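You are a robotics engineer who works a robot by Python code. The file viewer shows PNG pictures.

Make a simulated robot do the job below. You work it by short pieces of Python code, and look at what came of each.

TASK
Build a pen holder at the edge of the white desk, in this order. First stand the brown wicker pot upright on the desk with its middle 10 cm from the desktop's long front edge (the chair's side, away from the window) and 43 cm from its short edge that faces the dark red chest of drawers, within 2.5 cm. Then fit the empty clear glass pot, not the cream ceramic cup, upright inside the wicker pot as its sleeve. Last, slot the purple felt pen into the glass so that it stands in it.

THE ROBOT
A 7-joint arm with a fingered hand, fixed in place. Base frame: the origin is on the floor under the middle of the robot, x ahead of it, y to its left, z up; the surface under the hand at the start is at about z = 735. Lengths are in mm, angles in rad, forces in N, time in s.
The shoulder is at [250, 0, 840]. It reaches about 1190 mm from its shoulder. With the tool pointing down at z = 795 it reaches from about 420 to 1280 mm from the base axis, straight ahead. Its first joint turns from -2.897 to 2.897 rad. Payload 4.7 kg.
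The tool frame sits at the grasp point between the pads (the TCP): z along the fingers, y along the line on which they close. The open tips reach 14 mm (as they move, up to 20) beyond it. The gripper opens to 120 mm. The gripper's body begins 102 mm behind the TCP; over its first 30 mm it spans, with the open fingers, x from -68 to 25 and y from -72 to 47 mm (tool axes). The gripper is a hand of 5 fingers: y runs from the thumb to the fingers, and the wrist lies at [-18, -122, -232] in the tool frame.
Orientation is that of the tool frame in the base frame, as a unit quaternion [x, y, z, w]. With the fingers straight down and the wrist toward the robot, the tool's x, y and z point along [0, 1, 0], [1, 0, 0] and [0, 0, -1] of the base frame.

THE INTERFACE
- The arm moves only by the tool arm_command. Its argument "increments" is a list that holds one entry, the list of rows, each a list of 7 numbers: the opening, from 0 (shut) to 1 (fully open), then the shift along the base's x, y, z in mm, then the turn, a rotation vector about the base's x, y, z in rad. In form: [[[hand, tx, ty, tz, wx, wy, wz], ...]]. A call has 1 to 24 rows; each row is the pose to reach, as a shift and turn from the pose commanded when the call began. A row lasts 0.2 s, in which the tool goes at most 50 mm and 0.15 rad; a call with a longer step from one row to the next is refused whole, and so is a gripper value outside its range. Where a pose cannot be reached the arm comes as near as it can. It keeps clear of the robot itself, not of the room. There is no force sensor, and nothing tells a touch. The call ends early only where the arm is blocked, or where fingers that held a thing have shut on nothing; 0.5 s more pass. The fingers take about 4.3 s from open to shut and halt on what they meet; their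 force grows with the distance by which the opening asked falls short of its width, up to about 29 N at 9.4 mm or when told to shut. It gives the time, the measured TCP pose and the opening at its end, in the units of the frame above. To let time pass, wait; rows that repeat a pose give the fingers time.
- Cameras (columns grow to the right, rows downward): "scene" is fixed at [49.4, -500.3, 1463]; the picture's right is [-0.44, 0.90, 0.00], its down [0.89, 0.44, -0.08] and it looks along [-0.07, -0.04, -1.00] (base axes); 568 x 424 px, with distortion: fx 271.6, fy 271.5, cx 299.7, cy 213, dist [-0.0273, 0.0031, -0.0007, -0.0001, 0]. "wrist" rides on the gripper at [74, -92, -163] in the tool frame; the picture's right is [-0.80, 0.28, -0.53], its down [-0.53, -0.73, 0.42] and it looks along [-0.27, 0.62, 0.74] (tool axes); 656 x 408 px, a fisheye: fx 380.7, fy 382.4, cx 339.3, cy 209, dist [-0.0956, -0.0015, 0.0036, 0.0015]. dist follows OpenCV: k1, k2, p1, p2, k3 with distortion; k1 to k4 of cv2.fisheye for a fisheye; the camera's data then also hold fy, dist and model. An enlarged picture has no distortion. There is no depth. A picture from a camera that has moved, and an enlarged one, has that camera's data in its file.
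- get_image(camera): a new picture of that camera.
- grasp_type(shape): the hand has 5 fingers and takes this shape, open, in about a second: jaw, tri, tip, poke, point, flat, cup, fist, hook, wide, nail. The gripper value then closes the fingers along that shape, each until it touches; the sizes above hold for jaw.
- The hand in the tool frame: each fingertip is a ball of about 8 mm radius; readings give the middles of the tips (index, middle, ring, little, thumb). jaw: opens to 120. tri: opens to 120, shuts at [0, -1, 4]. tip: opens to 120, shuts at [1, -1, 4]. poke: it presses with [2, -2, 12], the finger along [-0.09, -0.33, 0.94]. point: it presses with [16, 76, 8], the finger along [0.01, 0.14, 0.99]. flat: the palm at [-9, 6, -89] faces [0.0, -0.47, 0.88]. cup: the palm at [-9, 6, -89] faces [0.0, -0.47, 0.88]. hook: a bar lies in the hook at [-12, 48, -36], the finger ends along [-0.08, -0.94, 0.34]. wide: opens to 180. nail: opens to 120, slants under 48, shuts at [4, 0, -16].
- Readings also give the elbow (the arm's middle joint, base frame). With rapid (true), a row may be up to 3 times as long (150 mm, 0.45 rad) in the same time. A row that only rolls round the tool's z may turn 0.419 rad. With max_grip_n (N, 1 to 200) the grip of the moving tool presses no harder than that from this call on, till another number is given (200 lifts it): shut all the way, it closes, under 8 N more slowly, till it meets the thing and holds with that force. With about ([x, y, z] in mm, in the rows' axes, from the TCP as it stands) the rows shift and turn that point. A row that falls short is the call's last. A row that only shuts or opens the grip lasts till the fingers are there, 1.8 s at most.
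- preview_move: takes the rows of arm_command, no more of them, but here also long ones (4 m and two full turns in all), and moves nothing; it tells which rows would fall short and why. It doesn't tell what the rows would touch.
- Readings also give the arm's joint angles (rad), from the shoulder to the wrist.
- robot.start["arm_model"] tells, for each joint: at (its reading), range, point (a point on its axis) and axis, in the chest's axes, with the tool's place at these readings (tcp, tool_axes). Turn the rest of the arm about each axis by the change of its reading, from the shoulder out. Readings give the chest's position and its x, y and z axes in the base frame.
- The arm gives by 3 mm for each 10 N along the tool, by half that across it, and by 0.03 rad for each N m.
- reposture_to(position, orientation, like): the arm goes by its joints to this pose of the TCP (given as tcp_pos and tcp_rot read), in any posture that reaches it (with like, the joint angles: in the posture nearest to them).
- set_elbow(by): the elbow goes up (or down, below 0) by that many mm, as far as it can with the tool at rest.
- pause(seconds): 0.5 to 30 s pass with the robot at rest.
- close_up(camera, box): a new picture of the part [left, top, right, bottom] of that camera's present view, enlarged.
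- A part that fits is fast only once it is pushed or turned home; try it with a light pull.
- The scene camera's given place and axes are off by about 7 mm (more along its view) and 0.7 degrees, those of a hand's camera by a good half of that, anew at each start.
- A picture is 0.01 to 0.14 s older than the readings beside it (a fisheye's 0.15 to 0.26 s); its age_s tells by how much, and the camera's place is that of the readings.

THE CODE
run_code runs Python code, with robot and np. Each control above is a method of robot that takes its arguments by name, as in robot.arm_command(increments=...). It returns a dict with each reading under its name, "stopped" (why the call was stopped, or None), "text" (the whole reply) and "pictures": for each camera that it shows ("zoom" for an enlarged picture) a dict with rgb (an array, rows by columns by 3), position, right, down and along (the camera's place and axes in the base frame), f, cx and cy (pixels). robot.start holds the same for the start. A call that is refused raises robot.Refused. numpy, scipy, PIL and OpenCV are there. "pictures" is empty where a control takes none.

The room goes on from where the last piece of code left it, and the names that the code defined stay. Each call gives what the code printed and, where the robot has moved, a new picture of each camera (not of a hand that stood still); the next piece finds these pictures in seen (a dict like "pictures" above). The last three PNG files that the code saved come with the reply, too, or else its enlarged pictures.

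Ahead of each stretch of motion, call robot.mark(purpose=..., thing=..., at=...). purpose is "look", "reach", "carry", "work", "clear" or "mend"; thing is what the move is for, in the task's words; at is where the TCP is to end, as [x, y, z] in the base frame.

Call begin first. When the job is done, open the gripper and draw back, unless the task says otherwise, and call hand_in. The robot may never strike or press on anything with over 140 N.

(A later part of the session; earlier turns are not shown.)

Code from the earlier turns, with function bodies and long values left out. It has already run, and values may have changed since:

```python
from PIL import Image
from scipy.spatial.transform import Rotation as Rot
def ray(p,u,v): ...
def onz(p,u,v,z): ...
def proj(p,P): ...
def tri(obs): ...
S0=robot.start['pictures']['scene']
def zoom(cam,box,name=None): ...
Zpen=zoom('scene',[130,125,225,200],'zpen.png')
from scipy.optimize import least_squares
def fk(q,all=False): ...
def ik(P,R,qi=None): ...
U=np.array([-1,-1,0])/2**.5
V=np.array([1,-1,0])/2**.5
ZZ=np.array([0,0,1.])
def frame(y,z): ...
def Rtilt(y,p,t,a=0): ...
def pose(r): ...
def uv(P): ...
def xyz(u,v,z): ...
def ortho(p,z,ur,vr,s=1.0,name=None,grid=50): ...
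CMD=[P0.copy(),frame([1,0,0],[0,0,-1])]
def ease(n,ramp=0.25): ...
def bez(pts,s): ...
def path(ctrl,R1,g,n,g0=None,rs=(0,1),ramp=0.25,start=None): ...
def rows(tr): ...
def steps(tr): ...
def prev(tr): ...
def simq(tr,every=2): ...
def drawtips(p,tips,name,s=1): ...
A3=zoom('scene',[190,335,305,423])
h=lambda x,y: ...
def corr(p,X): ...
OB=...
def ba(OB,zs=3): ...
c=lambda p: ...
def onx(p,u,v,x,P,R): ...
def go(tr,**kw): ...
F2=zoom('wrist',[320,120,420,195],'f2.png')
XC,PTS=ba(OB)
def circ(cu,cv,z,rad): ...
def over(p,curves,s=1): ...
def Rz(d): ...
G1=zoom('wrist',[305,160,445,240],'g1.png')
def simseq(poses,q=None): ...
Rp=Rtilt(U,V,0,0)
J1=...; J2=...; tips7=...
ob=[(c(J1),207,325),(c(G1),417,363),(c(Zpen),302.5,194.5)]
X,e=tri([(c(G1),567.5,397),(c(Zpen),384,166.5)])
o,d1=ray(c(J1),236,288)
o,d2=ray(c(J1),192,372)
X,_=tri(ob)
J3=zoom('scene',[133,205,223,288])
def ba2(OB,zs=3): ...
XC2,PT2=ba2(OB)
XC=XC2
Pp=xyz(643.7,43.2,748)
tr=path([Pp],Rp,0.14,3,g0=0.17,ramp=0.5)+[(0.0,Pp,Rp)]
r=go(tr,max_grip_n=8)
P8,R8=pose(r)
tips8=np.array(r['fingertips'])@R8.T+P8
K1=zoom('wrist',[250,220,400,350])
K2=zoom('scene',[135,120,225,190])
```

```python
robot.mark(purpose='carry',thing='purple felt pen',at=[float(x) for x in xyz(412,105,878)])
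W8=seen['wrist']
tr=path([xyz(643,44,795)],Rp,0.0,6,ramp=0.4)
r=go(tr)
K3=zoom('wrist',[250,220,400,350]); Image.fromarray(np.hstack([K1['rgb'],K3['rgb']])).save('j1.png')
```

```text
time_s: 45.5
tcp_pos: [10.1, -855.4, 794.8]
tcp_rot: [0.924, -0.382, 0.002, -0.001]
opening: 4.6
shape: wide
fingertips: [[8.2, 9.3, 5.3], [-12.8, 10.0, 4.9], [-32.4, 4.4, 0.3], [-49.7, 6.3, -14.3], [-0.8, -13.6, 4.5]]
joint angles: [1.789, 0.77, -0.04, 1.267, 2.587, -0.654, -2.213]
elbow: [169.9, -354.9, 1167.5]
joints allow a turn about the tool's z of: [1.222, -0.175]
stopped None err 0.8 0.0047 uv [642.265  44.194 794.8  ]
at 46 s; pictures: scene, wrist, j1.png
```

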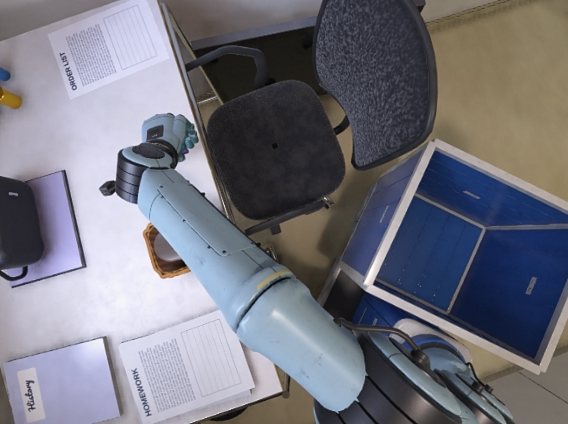

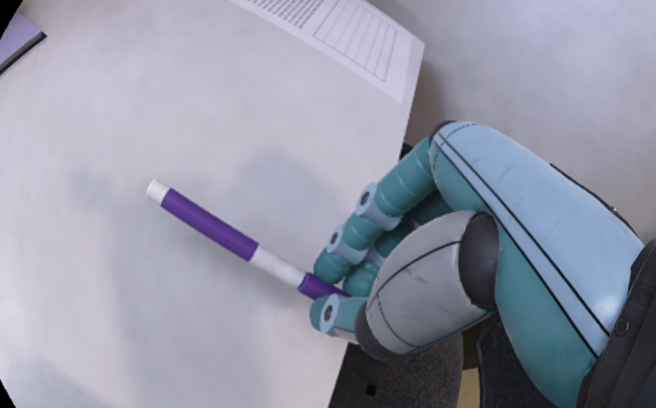

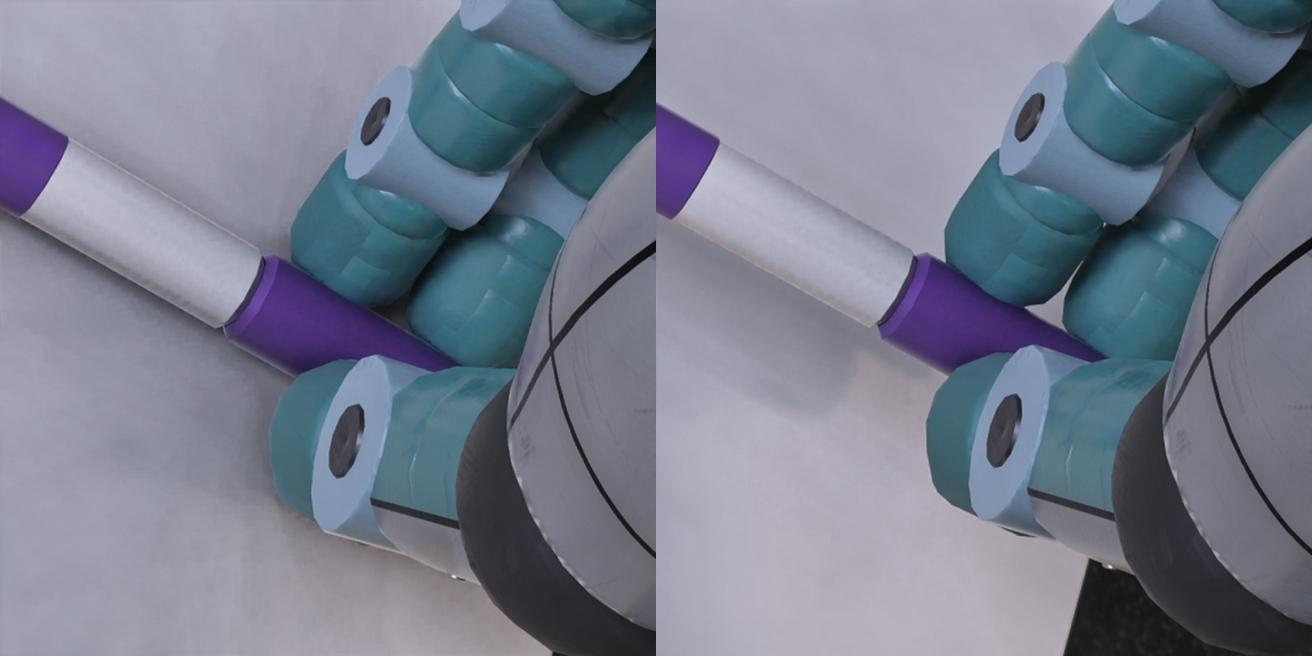

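```python
GC=uv(onz(c(J3),*h(494,402),859.5)); print('glass',GC)
Ri=Rz(45)@Rtilt(U,V,-82,0)
tipT=np.array([120,-1.5,8.5]); topT=np.array([0,-1.5,7.])
mid=Ri@(tipT+topT)/2; Pi=xyz(GC[0],GC[1],879)-np.array([mid[0],mid[1],0]); Po=Pi+ZZ*120
print(uv(Pi),uv(Pi+Ri@tipT),uv(Po+Ri@tipT))
tr=path([xyz(635,48,920),xyz(560,70,1030),Po+ZZ*45,Po],Ri,0.0,22,rs=(0.0,0.92),ramp=0.3)
for g,p,rr in tr[::2]: print('tip',uv(p+rr@tipT).round(),'cam',uv(p+rr@[74,-92,-163]).round(),'heel',uv(p+rr@[28,-62,-60]).round())
simq(tr,5); pr=prev(tr)
if 'every row is in reach' in pr['text']:
    robot.mark(purpose='carry',thing='purple felt pen',at=[float(x) for x in Pi])
    r=go(tr)
    P9,R9=pose(r); ax=np.array([P9+R9@(topT+(tipT-topT)*s) for s in np.linspace(-0.17,1,20)]); rim=circ(GC[0],GC[1],859.5,35.8)
    L1=zoom('scene',[105,190,235,300]); Image.fromarray(over(L1,[ax,rim],2)).save('l1.png')
    L2=zoom('wrist',[30,70,360,350]); Image.fromarray(over(L2,[ax,rim])).save('l2.png')
```

```text
glass [423.555  98.657 859.5  ]
[425.094  99.239 879.   ] [418.176 104.036 758.985] [418.176 104.036 878.985]
tip [641. 164. 788.] cam [550. 119. 959.] heel [580.  72. 857.]
tip [635. 164. 798.] cam [540. 129. 969.] heel [576.  75. 872.]
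tip [622. 161. 815.] cam [519. 144. 984.] heel [564.  80. 897.]
tip [603. 157. 834.] cam [489. 158. 998.] heel [545.  85. 926.]
tip [580. 150. 853.] cam [ 454.  168. 1006.] heel [520.  90. 952.]
tip [553. 141. 870.] cam [ 414.  174. 1009.] heel [491.  93. 973.]
tip [523. 130. 885.] cam [ 372.  174. 1007.] heel [457.  95. 990.]
tip [491. 119. 896.] cam [328. 169. 999.] heel [ 420.   96. 1002.]
tip [458. 107. 901.] cam [284. 160. 984.] heel [ 380.   97. 1005.]
tip [430. 101. 896.] cam [250. 153. 965.] heel [348.  98. 997.]
tip [418. 104. 881.] cam [239. 156. 951.] heel [337. 100. 982.]
0 [643.  44. 798.] [ 1.78  0.77 -0.04  1.27  2.57 -0.66 -2.21] 0.0 wrist [  85. -757. 1029.]
5 [628.  49. 870.] [ 1.7   0.74 -0.07  1.24  2.31 -0.82 -2.28] 0.0 wrist [ 153. -763. 1082.]
10 [575.  64. 960.] [ 1.55  0.64 -0.07  1.33  1.95 -0.98 -2.4 ] 0.0 wrist [ 263. -736. 1118.]
15 [ 489.   85. 1015.] [ 1.39  0.51 -0.02  1.53  1.61 -1.11 -2.49] 0.0 wrist [ 372. -669. 1100.]
20 [ 425.   99. 1002.] [ 1.29  0.46  0.03  1.66  1.46 -1.2  -2.48] 0.0 wrist [ 430. -618. 1052.]
21 [425.  99. 999.] [ 1.29  0.46  0.03  1.67  1.46 -1.2  -2.47] 0.0 wrist [ 430. -618. 1049.]
steps (np.float64(21.222173408136396), 0.10087425443388544)
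every row is in reach
fingertips at the last pose, as now bent (base frame): [[198.0, -751.0, 991.0], [195.0, -751.0, 1012.0], [198.0, -745.0, 1031.0], [209.0, -747.0, 1051.0], [198.0, -727.0, 999.0]]
time_s: 50.3
tcp_pos: [203.3, -740.9, 1000.9]
tcp_rot: [0.754, -0.001, -0.656, -0.001]
opening: 3.3
shape: wide
fingertips: [[6.3, 10.5, 5.0], [-12.8, 10.0, 4.9], [-32.4, 4.4, 0.3], [-49.7, 6.3, -14.3], [-0.2, -12.7, 3.6]]
joint angles: [1.286, 0.443, 0.065, 1.648, 1.459, -1.206, -2.473]
elbow: [322.1, -249.8, 1252.3]
joints allow a turn about the tool's z of: [1.396, -0.349]
stopped None err 2.0 0.003 uv [ 424.688   99.843 1000.9  ]
at 50 s; pictures: scene, wrist, l1.png, l2.png
```

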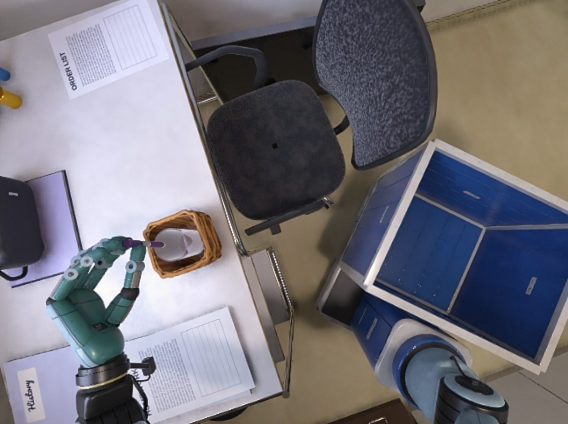

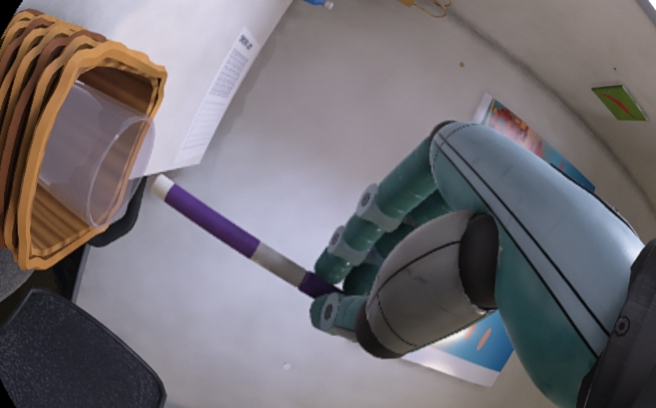

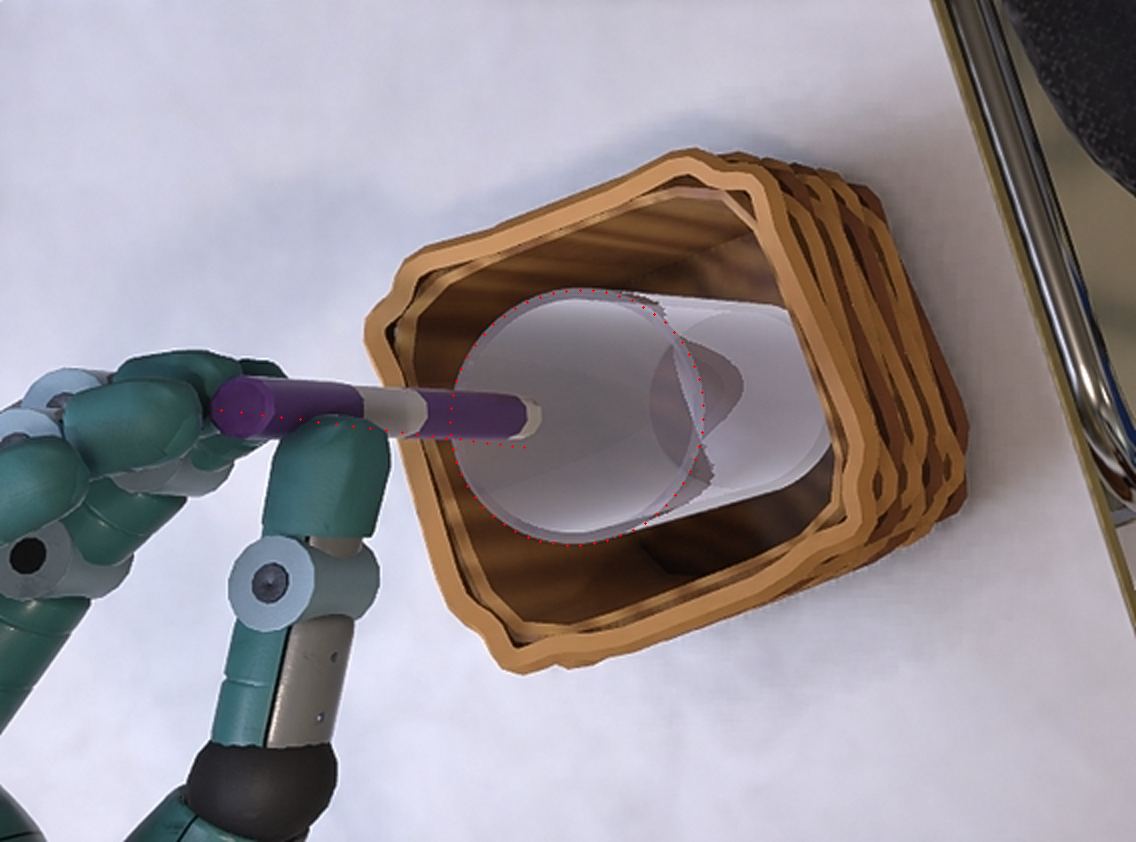

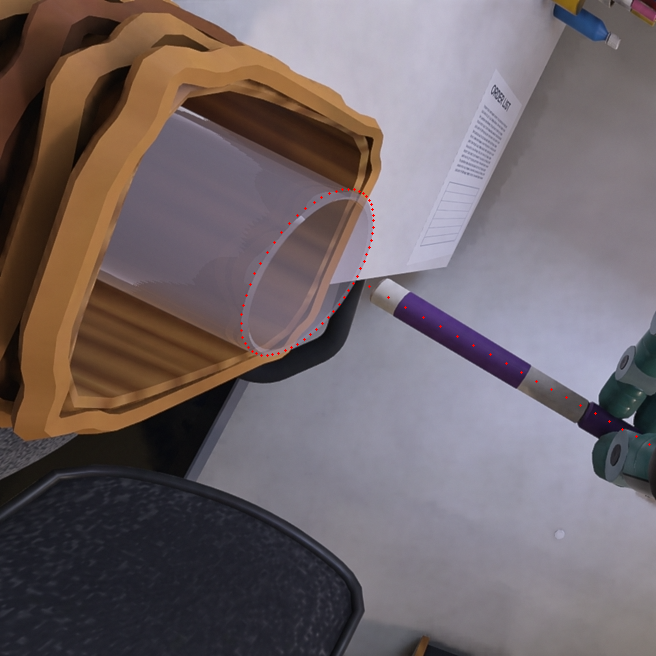

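```python
X,e=tri([(c(L1),*h(524,414)),(c(L2),378,289)]);print('pen end',uv(X),e)
Pi2=Pi+xyz(-2,2,0)-xyz(0,0,0)
robot.mark(purpose='carry',thing='purple felt pen',at=[float(x) for x in Pi2])
tr=path([Pi2],Ri,0.0,10,ramp=0.45)
r=go(tr)
L3=zoom('scene',[105,190,235,300],'l1.png')
L4=zoom('wrist',[180,150,400,380],'l2.png')
```

```text
pen end [426.651 102.361 880.95 ] [0.3799794806787172, 0.37997948067882426]
time_s: 52.7
tcp_pos: [205.0, -742.5, 880.5]
tcp_rot: [0.754, -0.001, -0.656, -0.001]
opening: 3.3
shape: wide
fingertips: [[6.3, 10.5, 5.0], [-12.8, 10.0, 4.9], [-32.4, 4.4, 0.3], [-49.7, 6.3, -14.3], [-0.2, -12.7, 3.6]]
joint angles: [1.283, 0.534, 0.161, 1.672, 1.386, -1.241, -2.25]
elbow: [340.9, -299.9, 1209.3]
joints allow a turn about the tool's z of: [1.222, -0.524]
stopped None err 2.3 0.003 uv [424.618 102.177 880.5  ]
at 53 s; pictures: scene, wrist, l1.png, l2.png
```

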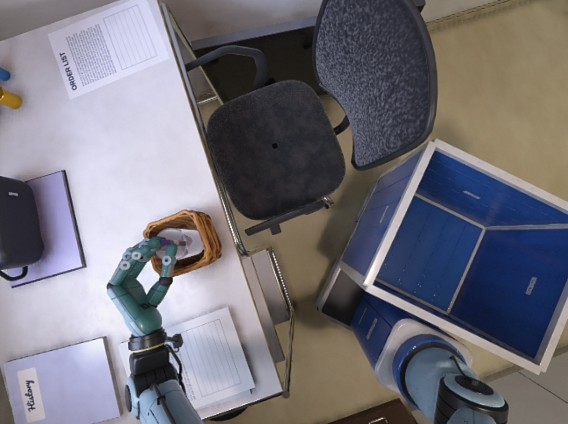

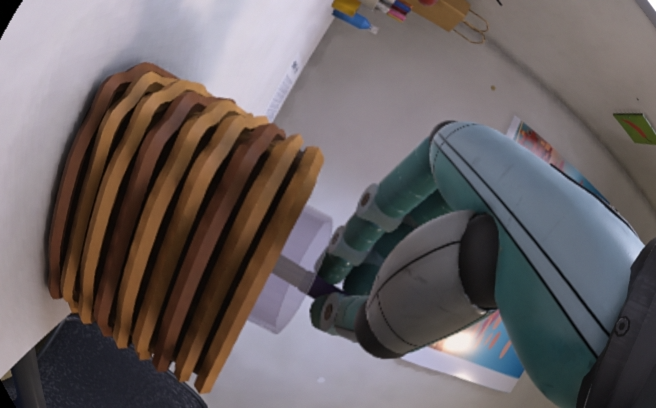

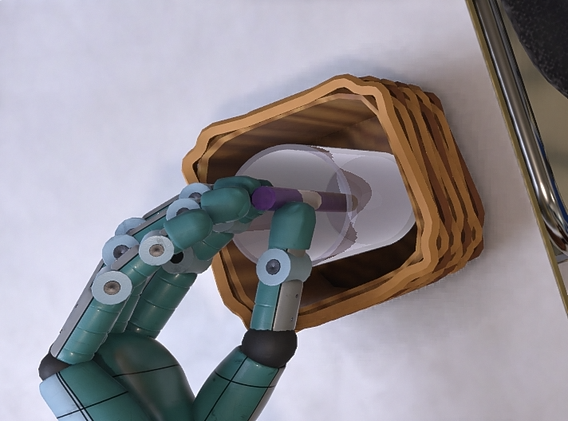

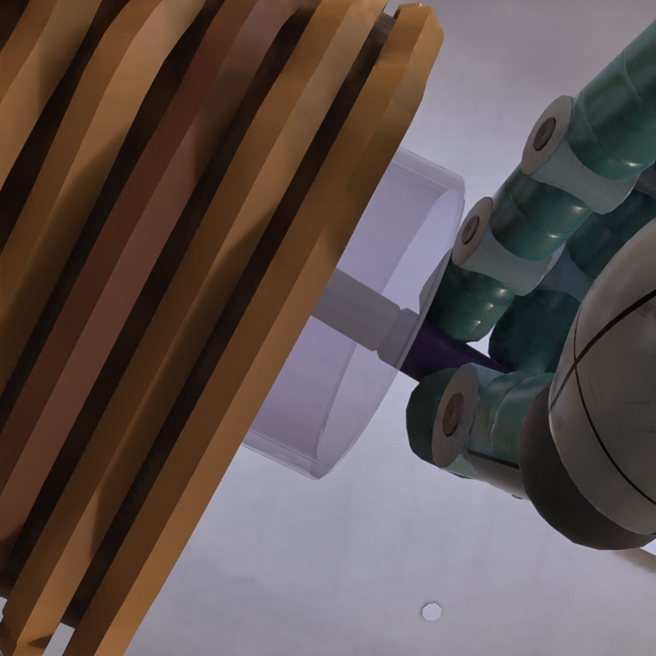

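```python
Pe=Pi2-Ri[:,2]*120+ZZ*85
print(uv(Pe))
tr=[(0.2,CMD[0].copy(),CMD[1].copy())]+path([Pi2-Ri[:,2]*25+ZZ*45,Pe],Ri,0.6,10,g0=0.2,ramp=0.4)
pr=prev(tr)
if 'every row is in reach' in pr['text']:
    robot.mark(purpose='clear',thing='purple felt pen',at=[float(x) for x in Pe])
    r=go(tr,max_grip_n=200)
    M1=zoom('scene',[130,195,240,290]); Image.fromarray(M1['rgb']).resize((1136,842),Image.LANCZOS).save('m1.png')
```

```text
[339.067 185.266 980.701]
steps (np.float64(22.221230870245847), 2.7620517938664185e-16)
every row is in reach
fingertips at the last pose, as now bent (base frame): [[320.0, -752.0, 974.0], [317.0, -751.0, 994.0], [319.0, -745.0, 1013.0], [331.0, -747.0, 1033.0], [320.0, -728.0, 981.0]]
time_s: 56.7
tcp_pos: [323.0, -742.0, 982.4]
tcp_rot: [0.754, -0.001, -0.656, -0.001]
opening: 97.8
shape: wide
fingertips: [[8.5, 57.0, 5.2], [-14.1, 55.9, 5.2], [-33.2, 56.8, 1.6], [-50.2, 55.8, -17.3], [0.3, -58.7, 4.8]]
joint angles: [1.119, 0.541, 0.068, 1.522, 1.56, -1.347, -2.508]
elbow: [379.8, -267.6, 1226.3]
joints allow a turn about the tool's z of: [1.222, -0.349]
stopped None err 2.4 0.003 uv [340.825 185.262 982.4  ]
at 57 s; pictures: scene, wrist, m1.png
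```

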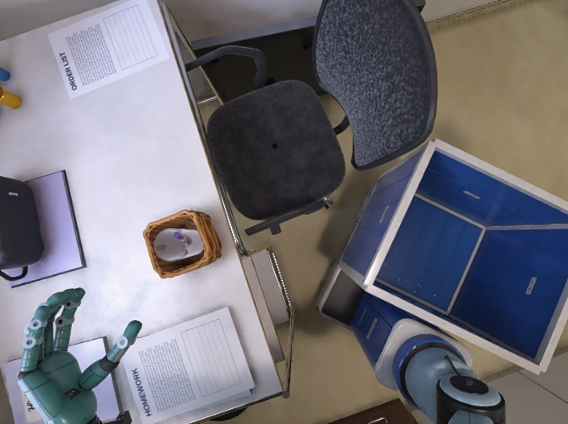

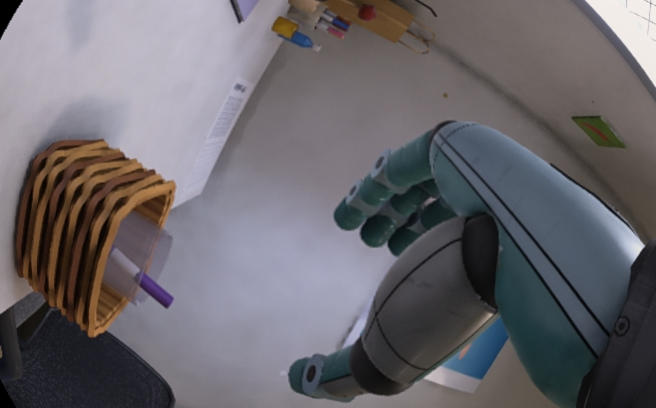

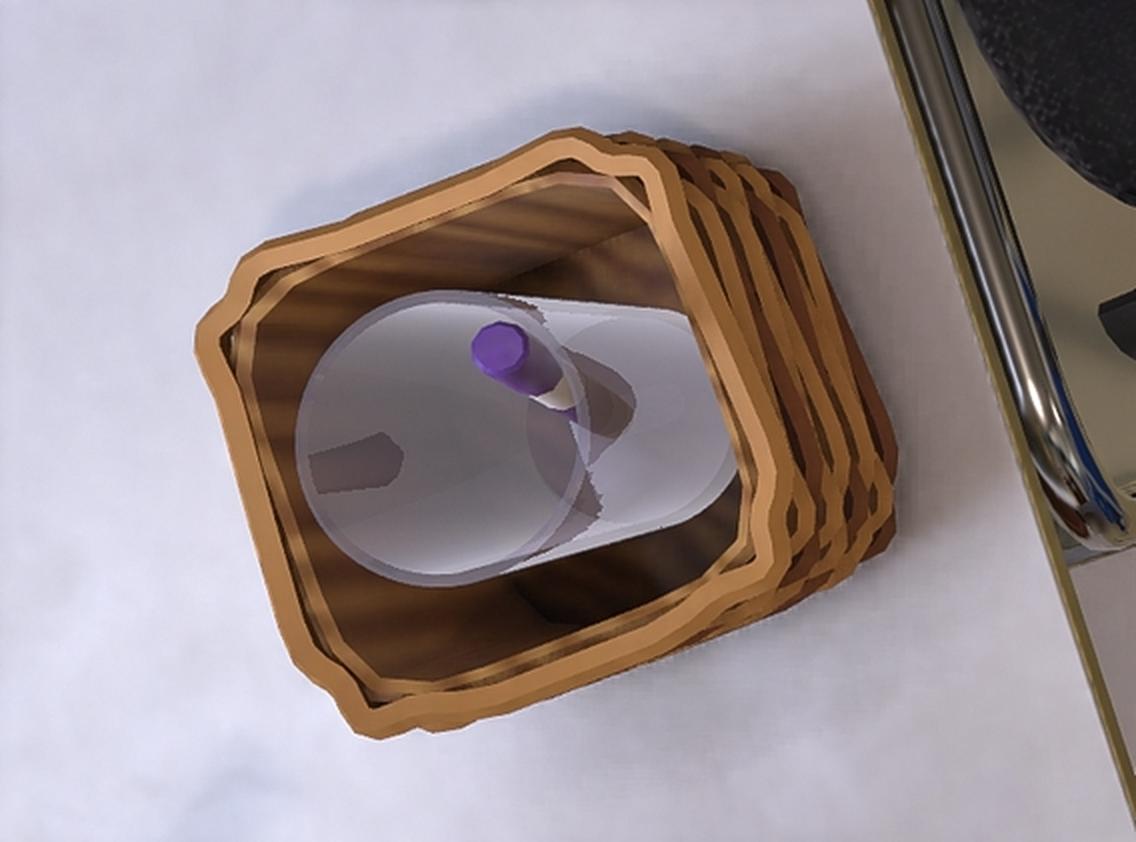

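```python
SF=seen['scene']
M2=zoom('wrist',[5,120,215,350],'m2.png')
pts=np.array([uv(onz(c(M1),*h(*q),835)) for q in [(400,238),(560,640),(272,512),(712,385)]])
cu=(pts[0,0]+pts[1,0])/2; cv=(pts[2,1]+pts[3,1])/2
fe=uv(onz(c(M1),*h(868,0),735.5)),uv(onz(c(M1),*h(1133,826),735.5)); se=uv(onz(c(A3),*h(897,527),735.5)),uv(onz(c(A3),*h(20,840),735.5))
print('pot',cu,cv,'from front',cv-(fe[0][1]+fe[1][1])/2,'from short',cu-(se[0][0]+se[1][0])/2)
Image.fromarray(np.hstack([S0['rgb'][:,:320],SF['rgb'][:,:320]])).resize((1280,848),Image.LANCZOS).save('cmp.png')
```

```text
pot 423.70318182403435 98.66794769550422 from front 100.26178562344938 from short 426.56100455702745
at 57 s; pictures: m2.png, cmp.png
```

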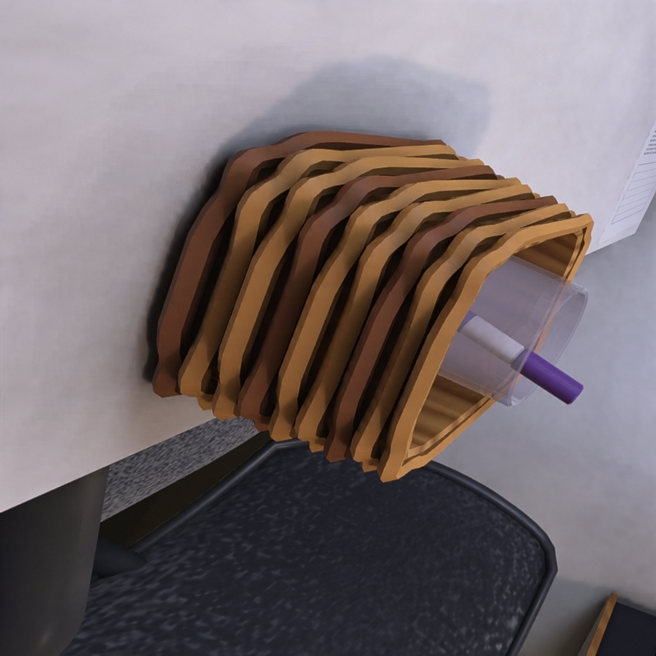

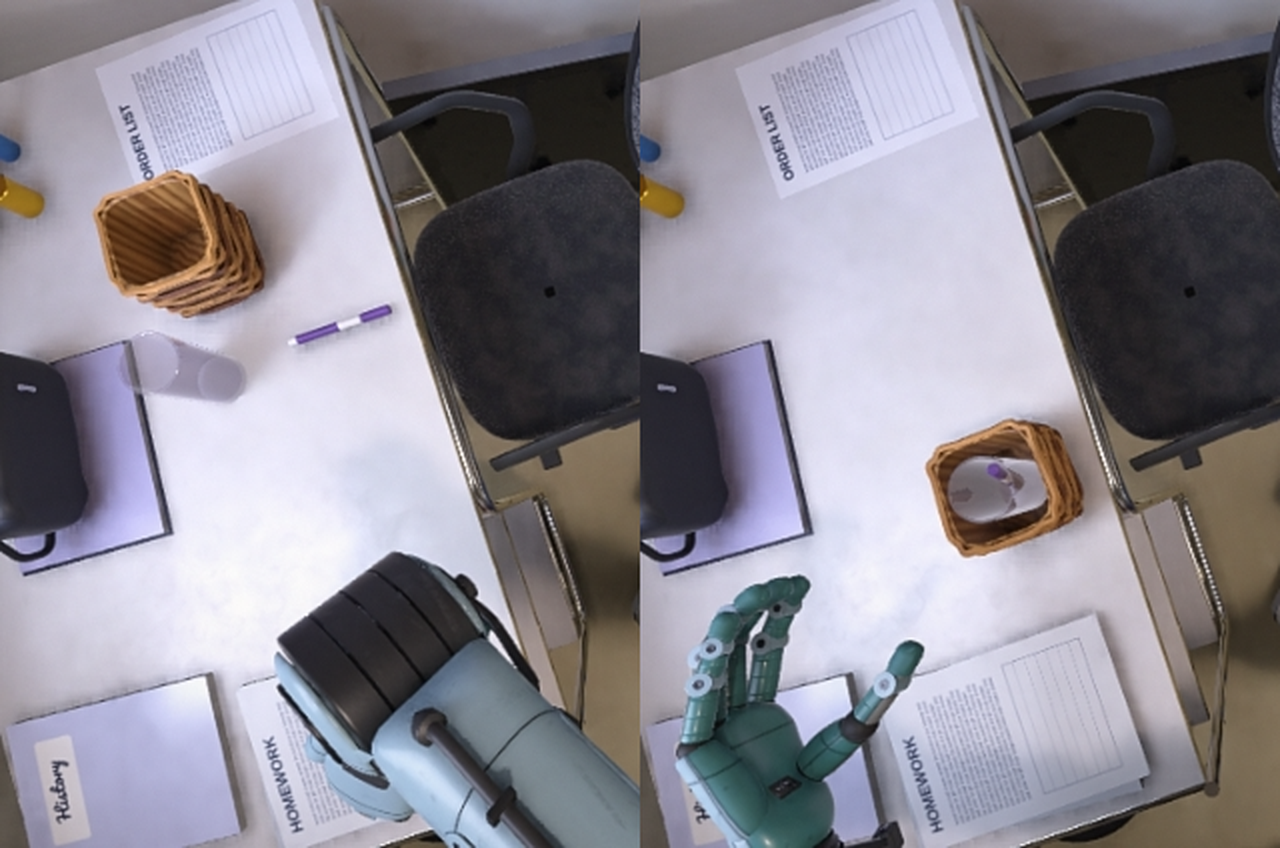

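Request:
hand_in()

```text
Handed in.
```

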